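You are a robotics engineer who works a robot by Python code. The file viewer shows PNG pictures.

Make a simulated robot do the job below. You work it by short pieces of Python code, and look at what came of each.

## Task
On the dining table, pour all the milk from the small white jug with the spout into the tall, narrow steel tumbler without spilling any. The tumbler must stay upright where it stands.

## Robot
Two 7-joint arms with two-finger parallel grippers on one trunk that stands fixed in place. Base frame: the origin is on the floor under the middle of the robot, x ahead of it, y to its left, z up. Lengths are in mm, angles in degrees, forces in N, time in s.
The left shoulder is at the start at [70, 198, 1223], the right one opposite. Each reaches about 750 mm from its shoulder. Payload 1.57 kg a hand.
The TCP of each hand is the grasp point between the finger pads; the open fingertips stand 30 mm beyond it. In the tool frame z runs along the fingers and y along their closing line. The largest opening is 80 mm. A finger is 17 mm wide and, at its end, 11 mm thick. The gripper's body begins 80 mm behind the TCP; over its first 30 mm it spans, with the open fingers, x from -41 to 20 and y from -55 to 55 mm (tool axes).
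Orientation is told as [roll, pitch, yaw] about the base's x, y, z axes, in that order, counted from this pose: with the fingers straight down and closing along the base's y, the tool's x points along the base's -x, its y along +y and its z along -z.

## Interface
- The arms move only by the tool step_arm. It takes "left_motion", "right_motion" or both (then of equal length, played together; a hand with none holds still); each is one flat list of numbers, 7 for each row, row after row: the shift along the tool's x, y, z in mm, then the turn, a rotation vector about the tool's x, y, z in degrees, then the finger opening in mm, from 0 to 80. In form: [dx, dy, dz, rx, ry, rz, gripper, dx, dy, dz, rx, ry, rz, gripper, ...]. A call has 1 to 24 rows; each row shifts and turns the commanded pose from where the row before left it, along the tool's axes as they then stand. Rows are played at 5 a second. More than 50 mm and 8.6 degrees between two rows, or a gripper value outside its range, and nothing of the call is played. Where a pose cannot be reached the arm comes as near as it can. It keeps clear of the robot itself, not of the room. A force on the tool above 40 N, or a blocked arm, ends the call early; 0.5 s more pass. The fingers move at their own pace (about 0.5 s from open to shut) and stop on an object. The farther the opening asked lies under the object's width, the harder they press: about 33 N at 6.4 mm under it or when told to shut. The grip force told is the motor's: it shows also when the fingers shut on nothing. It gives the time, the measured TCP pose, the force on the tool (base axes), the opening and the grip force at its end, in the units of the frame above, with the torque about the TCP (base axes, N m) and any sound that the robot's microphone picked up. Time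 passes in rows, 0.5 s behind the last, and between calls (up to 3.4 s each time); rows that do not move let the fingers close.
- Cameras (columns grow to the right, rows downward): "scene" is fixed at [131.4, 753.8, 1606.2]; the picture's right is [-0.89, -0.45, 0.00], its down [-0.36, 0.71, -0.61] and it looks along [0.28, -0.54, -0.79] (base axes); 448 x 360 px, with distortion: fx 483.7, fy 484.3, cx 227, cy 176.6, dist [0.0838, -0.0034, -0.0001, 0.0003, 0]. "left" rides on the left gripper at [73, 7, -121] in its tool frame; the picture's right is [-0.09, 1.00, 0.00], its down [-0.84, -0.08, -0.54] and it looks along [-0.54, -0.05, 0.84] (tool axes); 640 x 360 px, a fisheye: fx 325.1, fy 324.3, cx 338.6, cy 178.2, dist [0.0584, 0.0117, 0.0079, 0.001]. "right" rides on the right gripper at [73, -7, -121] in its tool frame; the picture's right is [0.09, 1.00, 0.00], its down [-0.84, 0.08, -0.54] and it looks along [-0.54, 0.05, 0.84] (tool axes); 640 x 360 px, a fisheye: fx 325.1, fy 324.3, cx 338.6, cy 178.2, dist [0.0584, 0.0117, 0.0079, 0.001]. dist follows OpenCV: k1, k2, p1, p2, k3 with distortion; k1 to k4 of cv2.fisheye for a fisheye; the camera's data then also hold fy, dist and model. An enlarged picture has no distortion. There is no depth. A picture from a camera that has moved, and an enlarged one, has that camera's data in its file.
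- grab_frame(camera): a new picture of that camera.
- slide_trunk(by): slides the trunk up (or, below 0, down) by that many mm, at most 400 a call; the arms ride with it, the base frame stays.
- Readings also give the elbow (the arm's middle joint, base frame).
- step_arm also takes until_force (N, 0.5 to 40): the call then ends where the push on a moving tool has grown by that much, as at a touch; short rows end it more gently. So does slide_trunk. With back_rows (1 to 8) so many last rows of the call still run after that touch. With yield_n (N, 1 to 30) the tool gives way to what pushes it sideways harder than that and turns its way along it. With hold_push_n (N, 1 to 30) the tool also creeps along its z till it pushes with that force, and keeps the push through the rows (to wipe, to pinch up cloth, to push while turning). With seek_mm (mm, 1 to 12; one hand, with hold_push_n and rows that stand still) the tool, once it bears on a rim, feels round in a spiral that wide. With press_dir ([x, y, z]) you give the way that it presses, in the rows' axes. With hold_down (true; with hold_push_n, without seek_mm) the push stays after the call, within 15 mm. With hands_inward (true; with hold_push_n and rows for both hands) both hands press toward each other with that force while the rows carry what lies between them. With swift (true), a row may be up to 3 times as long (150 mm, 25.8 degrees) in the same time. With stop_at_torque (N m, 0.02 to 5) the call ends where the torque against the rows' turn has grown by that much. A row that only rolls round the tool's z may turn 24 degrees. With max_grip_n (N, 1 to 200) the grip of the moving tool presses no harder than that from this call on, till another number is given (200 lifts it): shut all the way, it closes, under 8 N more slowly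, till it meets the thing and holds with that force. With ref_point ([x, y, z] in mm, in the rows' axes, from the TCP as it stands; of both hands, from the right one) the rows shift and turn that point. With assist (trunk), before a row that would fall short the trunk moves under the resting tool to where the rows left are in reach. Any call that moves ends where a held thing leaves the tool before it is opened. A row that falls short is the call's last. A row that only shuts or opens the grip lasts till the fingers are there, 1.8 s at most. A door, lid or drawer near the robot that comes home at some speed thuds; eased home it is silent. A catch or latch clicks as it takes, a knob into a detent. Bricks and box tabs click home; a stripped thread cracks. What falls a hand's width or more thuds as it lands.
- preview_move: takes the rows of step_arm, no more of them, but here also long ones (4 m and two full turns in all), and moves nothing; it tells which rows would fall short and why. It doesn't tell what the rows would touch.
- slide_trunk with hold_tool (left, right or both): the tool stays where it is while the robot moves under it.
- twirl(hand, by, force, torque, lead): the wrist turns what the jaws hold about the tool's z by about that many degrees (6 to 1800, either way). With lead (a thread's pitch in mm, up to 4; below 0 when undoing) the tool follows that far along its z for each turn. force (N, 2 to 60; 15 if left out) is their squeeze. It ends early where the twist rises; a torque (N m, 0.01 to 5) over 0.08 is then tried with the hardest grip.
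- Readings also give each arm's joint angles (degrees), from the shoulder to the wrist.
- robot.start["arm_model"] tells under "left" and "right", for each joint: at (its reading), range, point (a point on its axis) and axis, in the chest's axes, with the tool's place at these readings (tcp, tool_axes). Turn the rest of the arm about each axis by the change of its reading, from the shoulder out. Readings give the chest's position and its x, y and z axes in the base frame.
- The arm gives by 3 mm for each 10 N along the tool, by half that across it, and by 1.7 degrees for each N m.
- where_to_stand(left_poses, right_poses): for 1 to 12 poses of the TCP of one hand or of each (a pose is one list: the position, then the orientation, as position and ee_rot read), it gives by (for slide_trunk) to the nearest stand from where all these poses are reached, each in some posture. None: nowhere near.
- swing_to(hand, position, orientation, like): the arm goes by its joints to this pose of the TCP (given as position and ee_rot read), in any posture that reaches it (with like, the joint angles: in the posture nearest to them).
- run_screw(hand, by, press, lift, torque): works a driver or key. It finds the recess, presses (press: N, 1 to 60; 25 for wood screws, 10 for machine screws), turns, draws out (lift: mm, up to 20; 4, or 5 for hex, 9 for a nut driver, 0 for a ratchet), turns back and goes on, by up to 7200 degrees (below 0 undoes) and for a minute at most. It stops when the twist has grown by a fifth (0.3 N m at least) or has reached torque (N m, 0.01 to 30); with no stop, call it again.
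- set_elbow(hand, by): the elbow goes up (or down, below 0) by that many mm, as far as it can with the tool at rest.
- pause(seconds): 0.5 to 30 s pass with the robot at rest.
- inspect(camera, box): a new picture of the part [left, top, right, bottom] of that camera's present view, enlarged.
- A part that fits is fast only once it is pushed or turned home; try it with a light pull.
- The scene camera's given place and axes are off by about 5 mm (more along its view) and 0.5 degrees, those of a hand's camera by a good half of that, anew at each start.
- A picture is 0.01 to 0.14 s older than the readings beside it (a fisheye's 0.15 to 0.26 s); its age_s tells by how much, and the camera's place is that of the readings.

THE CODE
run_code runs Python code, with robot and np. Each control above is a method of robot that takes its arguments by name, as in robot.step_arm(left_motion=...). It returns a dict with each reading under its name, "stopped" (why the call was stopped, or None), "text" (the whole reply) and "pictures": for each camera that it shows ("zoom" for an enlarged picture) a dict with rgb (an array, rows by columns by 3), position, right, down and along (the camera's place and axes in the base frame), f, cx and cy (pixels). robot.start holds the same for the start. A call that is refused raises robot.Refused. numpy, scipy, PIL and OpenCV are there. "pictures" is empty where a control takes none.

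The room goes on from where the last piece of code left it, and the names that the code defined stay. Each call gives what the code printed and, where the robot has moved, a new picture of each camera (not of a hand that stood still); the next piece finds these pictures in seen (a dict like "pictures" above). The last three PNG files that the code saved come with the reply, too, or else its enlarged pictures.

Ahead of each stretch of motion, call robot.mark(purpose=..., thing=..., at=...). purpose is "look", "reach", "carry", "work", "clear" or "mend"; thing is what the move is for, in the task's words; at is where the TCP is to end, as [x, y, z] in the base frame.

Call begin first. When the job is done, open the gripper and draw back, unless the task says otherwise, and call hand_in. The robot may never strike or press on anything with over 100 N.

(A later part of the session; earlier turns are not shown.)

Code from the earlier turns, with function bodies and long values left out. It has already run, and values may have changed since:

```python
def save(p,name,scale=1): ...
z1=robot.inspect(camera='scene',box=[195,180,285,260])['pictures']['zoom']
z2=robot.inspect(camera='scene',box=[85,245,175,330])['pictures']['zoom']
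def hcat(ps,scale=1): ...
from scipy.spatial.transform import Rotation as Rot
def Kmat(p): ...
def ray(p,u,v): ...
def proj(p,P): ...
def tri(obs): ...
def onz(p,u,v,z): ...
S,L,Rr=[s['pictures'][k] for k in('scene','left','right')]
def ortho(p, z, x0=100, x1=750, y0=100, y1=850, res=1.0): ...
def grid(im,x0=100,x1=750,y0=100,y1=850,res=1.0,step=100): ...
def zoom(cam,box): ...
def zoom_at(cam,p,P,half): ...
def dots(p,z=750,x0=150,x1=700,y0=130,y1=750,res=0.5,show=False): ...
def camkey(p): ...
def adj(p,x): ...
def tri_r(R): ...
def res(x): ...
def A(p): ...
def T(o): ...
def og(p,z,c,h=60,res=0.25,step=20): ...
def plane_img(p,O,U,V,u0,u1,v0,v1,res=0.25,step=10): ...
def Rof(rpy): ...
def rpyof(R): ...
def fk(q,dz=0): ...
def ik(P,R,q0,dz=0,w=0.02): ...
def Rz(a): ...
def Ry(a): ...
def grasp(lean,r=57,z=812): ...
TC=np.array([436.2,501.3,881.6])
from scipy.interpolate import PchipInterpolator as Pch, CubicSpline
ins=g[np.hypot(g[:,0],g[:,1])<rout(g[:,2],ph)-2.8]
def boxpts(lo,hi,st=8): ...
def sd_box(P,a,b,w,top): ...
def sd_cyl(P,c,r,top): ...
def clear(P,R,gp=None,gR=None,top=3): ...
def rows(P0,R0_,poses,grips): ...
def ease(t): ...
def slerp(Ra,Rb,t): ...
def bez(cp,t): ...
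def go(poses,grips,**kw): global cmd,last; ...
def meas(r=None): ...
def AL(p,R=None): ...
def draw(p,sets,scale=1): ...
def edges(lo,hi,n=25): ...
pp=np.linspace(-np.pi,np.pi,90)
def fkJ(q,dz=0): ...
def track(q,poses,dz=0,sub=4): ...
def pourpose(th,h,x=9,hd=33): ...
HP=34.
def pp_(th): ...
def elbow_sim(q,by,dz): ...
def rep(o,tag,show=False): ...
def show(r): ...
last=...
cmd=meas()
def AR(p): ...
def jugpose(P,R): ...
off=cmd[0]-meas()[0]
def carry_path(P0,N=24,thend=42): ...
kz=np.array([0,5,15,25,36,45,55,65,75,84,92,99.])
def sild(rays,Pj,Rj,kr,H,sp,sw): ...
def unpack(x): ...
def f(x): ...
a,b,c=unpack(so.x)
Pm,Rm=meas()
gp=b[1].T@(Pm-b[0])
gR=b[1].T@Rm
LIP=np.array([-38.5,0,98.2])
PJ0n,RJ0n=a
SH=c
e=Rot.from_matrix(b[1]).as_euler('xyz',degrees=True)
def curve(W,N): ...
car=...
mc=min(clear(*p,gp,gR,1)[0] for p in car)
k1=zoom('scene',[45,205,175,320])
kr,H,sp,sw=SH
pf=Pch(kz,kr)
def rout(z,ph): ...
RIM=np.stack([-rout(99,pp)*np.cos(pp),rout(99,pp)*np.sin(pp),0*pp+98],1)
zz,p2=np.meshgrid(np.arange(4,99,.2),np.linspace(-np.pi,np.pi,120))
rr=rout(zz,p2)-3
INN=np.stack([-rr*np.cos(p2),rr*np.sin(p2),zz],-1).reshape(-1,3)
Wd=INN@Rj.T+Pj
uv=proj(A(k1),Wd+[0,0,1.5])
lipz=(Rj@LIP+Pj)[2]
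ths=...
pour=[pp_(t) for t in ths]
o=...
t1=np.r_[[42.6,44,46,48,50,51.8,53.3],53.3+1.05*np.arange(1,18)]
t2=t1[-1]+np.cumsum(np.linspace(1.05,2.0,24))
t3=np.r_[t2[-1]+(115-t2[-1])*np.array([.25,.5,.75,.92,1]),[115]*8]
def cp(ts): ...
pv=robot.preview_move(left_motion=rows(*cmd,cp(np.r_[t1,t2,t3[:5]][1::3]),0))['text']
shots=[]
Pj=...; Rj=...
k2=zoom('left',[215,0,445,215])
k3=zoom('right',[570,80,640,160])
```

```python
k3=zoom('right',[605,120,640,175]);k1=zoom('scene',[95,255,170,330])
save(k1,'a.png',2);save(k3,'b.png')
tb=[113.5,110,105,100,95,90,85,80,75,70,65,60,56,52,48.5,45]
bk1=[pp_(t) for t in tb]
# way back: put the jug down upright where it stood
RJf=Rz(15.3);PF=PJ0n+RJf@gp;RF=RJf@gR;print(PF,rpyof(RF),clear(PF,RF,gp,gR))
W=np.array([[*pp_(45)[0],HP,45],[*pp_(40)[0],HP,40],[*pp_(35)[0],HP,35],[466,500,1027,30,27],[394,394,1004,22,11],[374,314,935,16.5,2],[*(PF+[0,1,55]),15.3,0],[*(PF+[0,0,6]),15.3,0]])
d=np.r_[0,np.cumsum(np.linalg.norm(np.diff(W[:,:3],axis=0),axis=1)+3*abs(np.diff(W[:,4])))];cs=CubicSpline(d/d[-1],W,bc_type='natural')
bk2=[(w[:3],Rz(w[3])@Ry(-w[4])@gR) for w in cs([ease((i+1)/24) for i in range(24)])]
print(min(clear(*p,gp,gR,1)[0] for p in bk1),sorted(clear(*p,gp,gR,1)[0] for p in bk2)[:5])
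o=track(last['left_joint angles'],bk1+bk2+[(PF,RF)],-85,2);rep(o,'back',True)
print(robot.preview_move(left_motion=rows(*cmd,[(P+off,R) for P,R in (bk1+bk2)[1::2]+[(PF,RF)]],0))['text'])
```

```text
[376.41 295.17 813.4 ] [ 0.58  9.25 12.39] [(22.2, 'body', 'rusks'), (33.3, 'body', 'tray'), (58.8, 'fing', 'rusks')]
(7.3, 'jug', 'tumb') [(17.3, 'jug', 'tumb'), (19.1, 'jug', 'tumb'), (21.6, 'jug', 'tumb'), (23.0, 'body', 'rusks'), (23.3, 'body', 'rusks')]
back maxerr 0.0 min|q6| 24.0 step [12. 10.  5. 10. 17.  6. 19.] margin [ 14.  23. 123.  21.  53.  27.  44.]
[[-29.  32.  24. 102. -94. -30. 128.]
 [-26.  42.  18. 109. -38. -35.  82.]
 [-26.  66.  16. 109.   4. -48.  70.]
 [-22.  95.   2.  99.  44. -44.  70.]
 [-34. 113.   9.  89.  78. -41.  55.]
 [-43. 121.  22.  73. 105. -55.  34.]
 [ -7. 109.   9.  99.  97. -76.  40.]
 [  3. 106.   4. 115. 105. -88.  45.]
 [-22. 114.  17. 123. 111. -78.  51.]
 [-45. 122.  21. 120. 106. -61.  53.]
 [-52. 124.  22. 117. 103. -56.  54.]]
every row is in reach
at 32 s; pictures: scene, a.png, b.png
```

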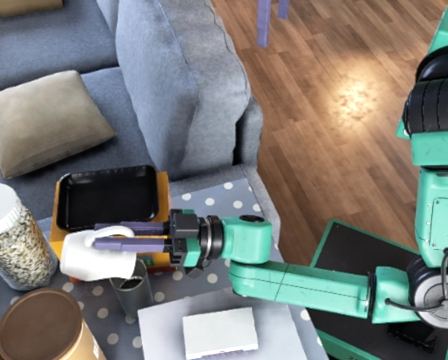

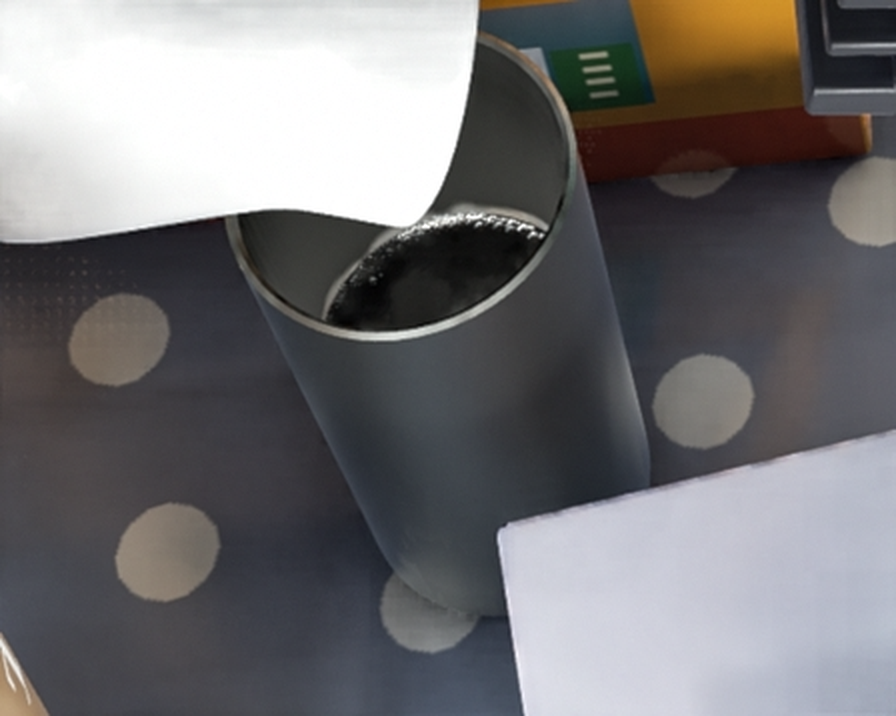

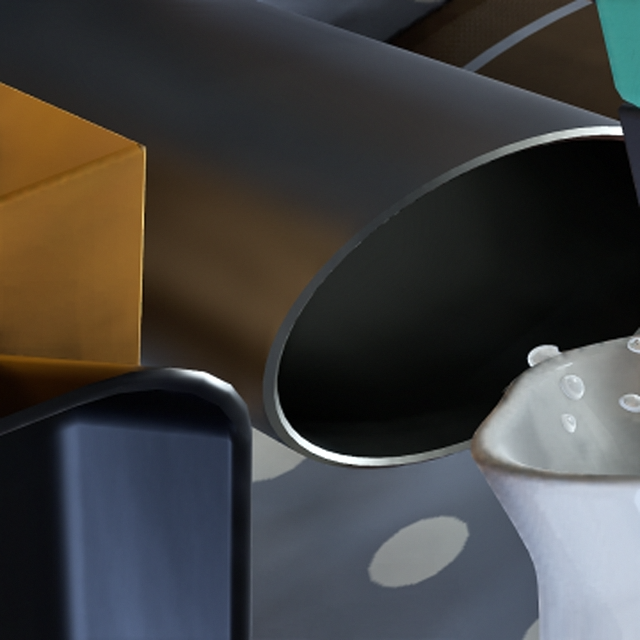

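```python
for z in (800,805,810,815,820): print(z,np.linalg.norm(onz(A(k1),470/2,213/2,z)[:2]-TC[:2]).round(1))
robot.mark(purpose='carry',thing='small white jug',at=PF.round(1).tolist())
r=go([(P+off,R) for P,R in bk1],0)
mid=zoom('left',[215,0,445,215]);mid2=zoom('scene',[60,225,170,312])
if not(r['stopped'] or any('reach' in k for k in r) or np.linalg.norm(meas()[0]-cmd[0])>6):
    r=go([(P+off,R) for P,R in bk2],0)
print(meas()[0]-PF)
k1=zoom('scene',[190,175,285,255]);k2=zoom('left',[215,0,445,215])
save(hcat([mid,mid2]),'a.png');save(hcat([k2,k1]),'b.png')
```

```text
800 34.3
805 31.7
810 29.1
815 26.6
820 24.1
{'stopped': None, 'time': 36.3, 'left_position': [526.1, 556.3, 951.8], 'left_ee_rot': [3.2, -35.5, 30.0], 'left_wrist_force': [0.2, 0.6, -2.2], 'left_ft_torque': [0.04, -0.08, -0.02], 'left_finger_gap': 12.4, 'left_gripper_force': 33.2, 'left_joint angles': [-31.7, 109.8, 9.6, 91.2, 74.1, -43.3, 55.9], 'left_elbow': [140.3, 434.4, 1200.0], "left joints allow a turn about the tool's z of": [230.0, -120.0], 'chest position': [3.5, 1.2, 1137.7]}
err [ 0.51 -1.23  0.47] [-0.03  0.2  -0.41]
{'stopped': None, 'time': 41.5, 'left_position': [373.2, 295.1, 819.9], 'left_ee_rot': [0.7, 9.0, 12.5], 'left_wrist_force': [0.0, 0.1, -2.2], 'left_ft_torque': [0.01, -0.1, 0.01], 'left_finger_gap': 12.4, 'left_gripper_force': 33.0, 'left_joint angles': [-49.3, 122.0, 20.8, 119.8, 102.0, -57.3, 55.4], 'left_elbow': [193.9, 406.9, 1210.7], "left joints allow a turn about the tool's z of": [220.0, -130.0], 'chest position': [3.6, 2.5, 1138.5]}
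err [-1.65 -0.28 -0.  ] [ 0.17 -0.22  0.09]
[-3.21 -0.07  6.5 ]
at 41 s; pictures: scene, left, a.png, b.png
```

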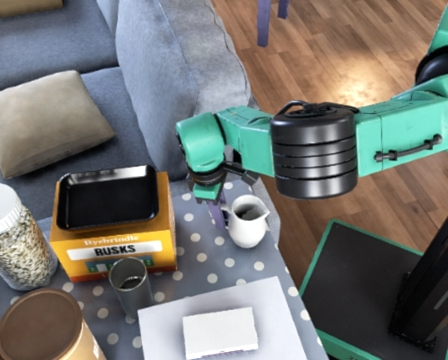

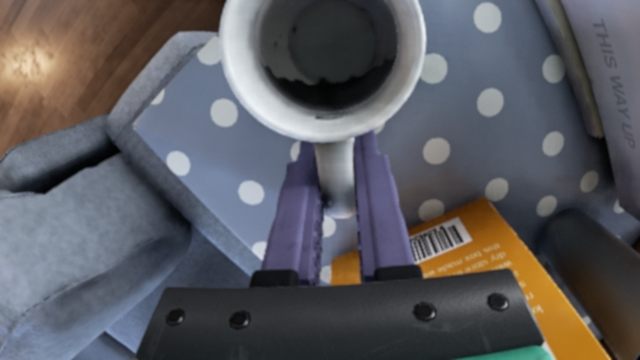

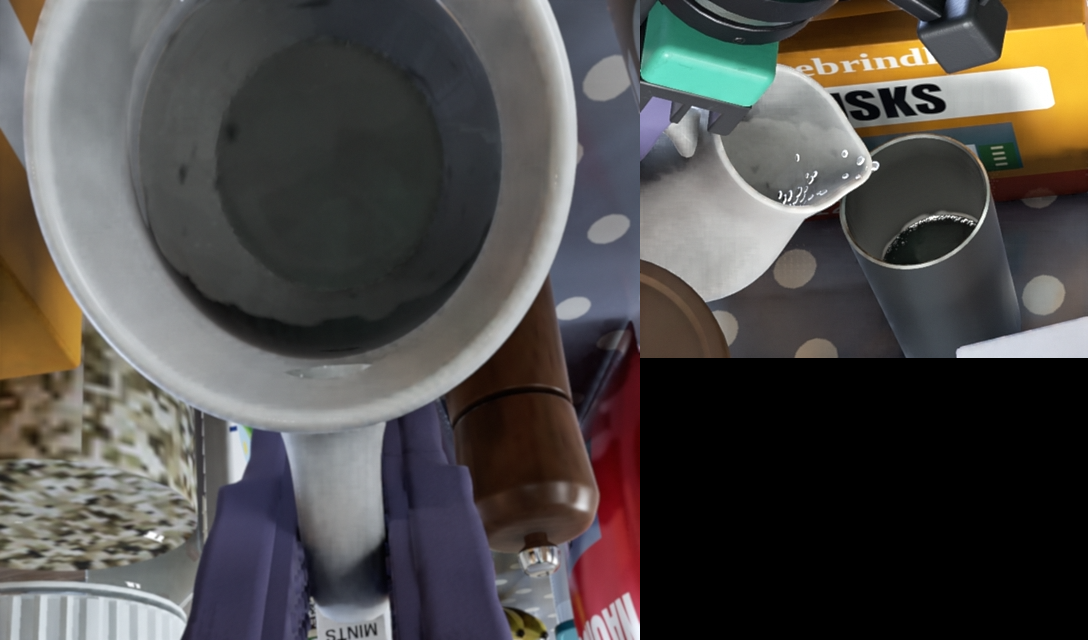

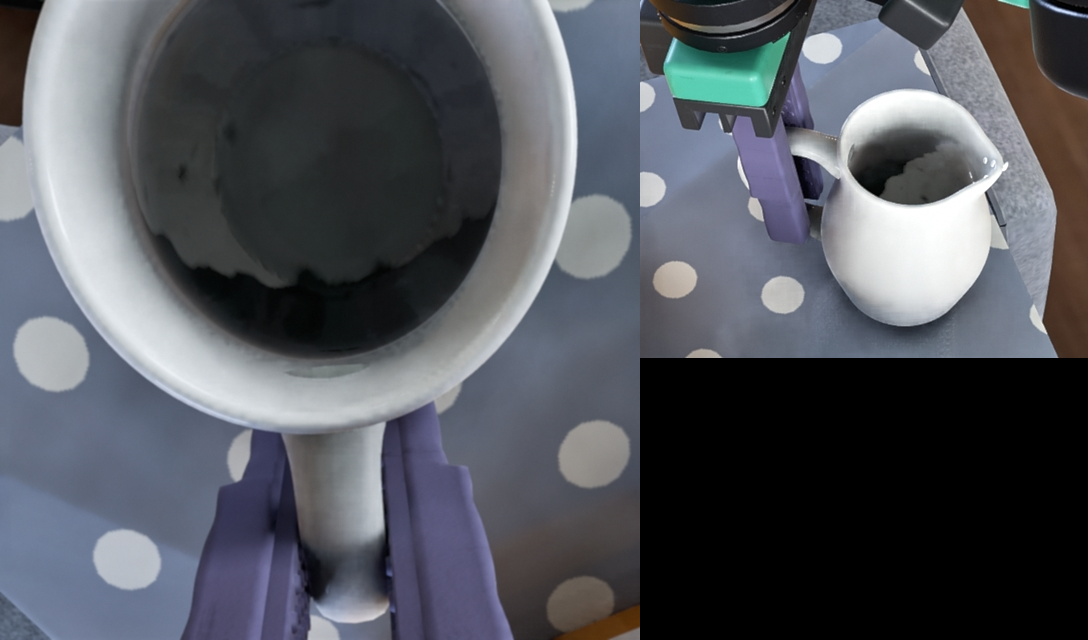

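```python
ps=[(cmd[0]+dd,cmd[1]) for dd in np.array([[1.5,0,-2],[3,0,-4],[3,0,-5.5],[3,0,-6.7],[3,0,-7.7]])]
r=go(ps,0,until_force=2.5)
print(meas()[0]-PF)
```

```text
{'stopped': None, 'time': 42.8, 'left_position': [376.4, 295.0, 812.5], 'left_ee_rot': [0.6, 9.4, 12.4], 'left_wrist_force': [0.1, 0.3, 0.1], 'left_ft_torque': [-0.03, -0.08, 0.02], 'left_finger_gap': 12.4, 'left_gripper_force': 32.7, 'left_joint angles': [-52.1, 123.1, 22.2, 117.7, 102.9, -56.4, 54.3], 'left_elbow': [197.9, 401.4, 1205.3], "left joints allow a turn about the tool's z of": [220.0, -130.0], 'chest position': [3.3, 2.2, 1138.6]}
err [-1.45 -0.38  0.3 ] [-0.01  0.15  0.  ]
[-0.01 -0.17 -0.9 ]
at 43 s; pictures: scene, left
```

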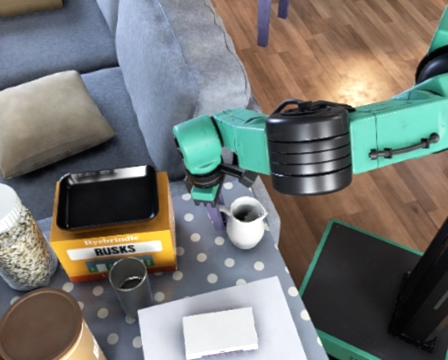

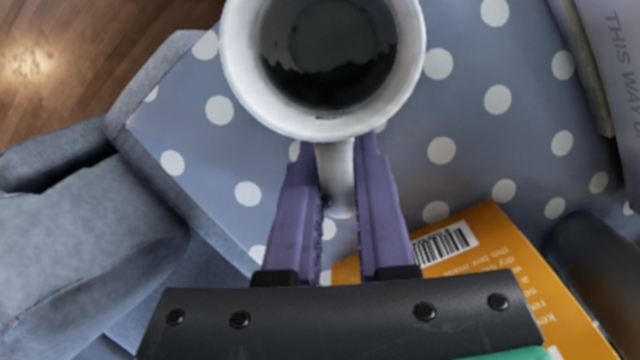

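```python
up=np.array([0.09,0.02,1.0]);N=9
ps=[cmd,cmd,cmd]+[(cmd[0]+up*200*ease((i+1)/N),cmd[1]) for i in range(N)]
gs=[24,36,36]+[36,36,36,40,55,70,80,80,80]
print(min(clear(*p,top=1)[0] for p in ps));rep(track(last['left_joint angles'],ps,-85,1),'up')
robot.mark(purpose='clear',thing='small white jug',at=ps[-1][0].round(1).tolist())
r=go(ps,gs)
f0=robot.grab_frame(camera='scene')['pictures']['scene']
e1=zoom('scene',[195,180,285,260]);e2=zoom('scene',[85,245,175,330])
save(np.vstack([hcat([z1,z2]),hcat([e1,e2])]),'a.png',1.3)
save(hcat([S,f0]),'b.png',1.6)
save(hcat([zoom('left',[270,0,400,120]),zoom('left',[420,70,600,240])]),'c.png')
```

```text
(20.8, 'body', 'rusks')
up maxerr 0.0 min|q6| 56.0 step [5. 1. 2. 2. 4. 5. 1.] margin [ 13.  23. 116.  25.  40.  27. 118.]
{'stopped': None, 'time': 46.6, 'left_position': [395.8, 299.4, 1010.5], 'left_ee_rot': [0.7, 9.4, 12.4], 'left_wrist_force': [-0.2, -0.2, -0.8], 'left_ft_torque': [0.02, -0.02, -0.03], 'left_finger_gap': 79.8, 'left_gripper_force': 0.1, 'left_joint angles': [-24.3, 121.5, 30.4, 113.7, 123.6, -87.7, 48.1], 'left_elbow': [150.6, 403.6, 1257.7], "left joints allow a turn about the tool's z of": [220.0, -140.0], 'chest position': [3.2, 2.2, 1138.5]}
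err [-0.05  0.02 -1.7 ] [ 0.08  0.17 -0.01]
at 47 s; pictures: scene, left, a.png, b.png, c.png
```

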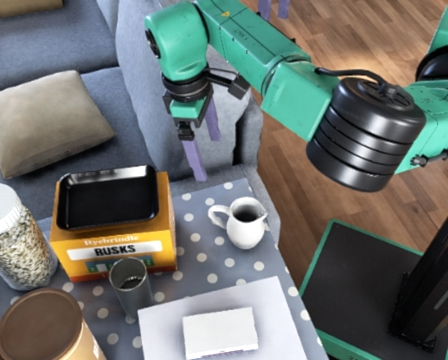

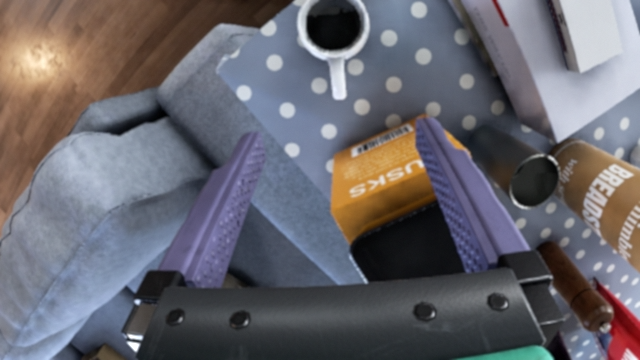

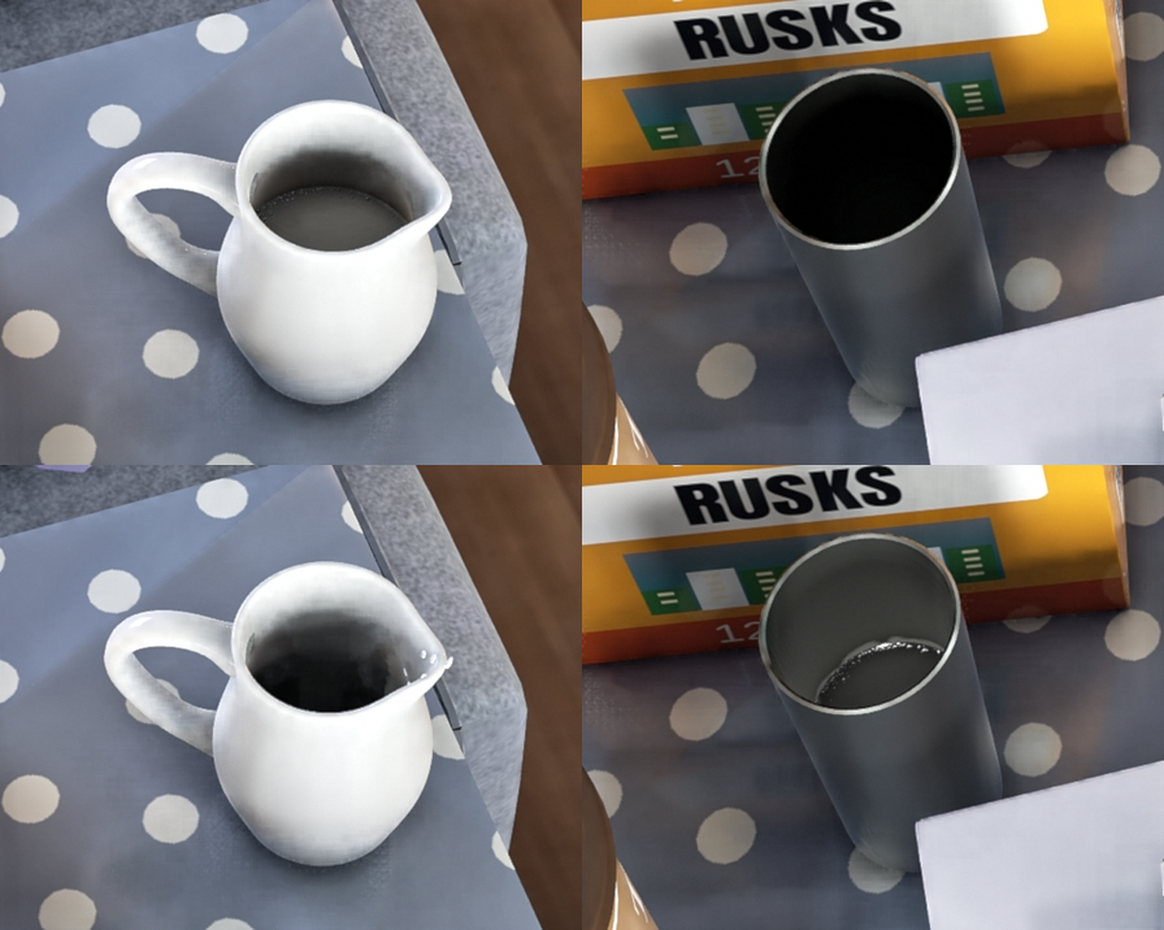

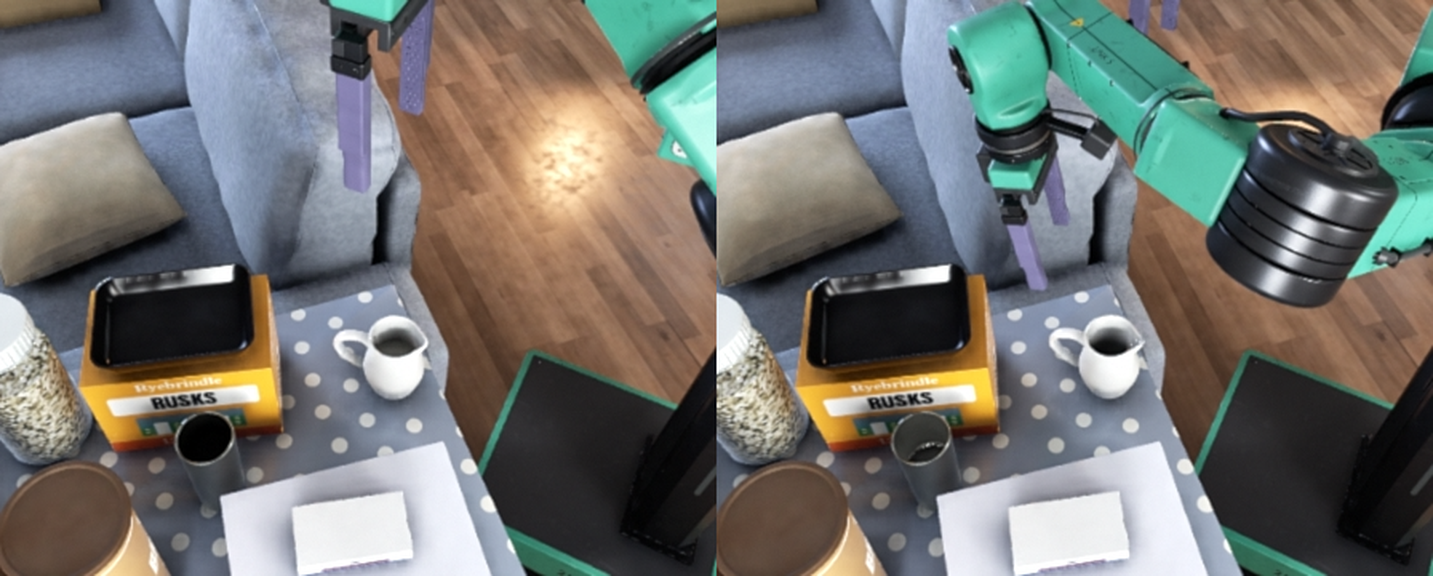

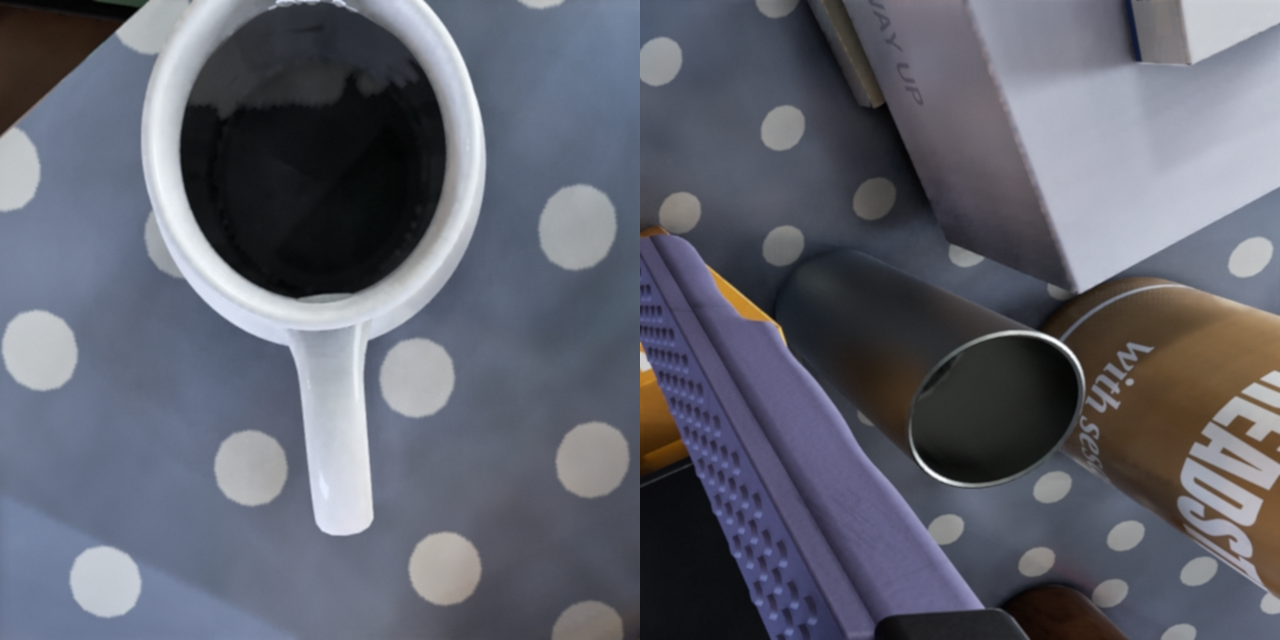

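Request:
hand_in()

```text
Handed in.
```

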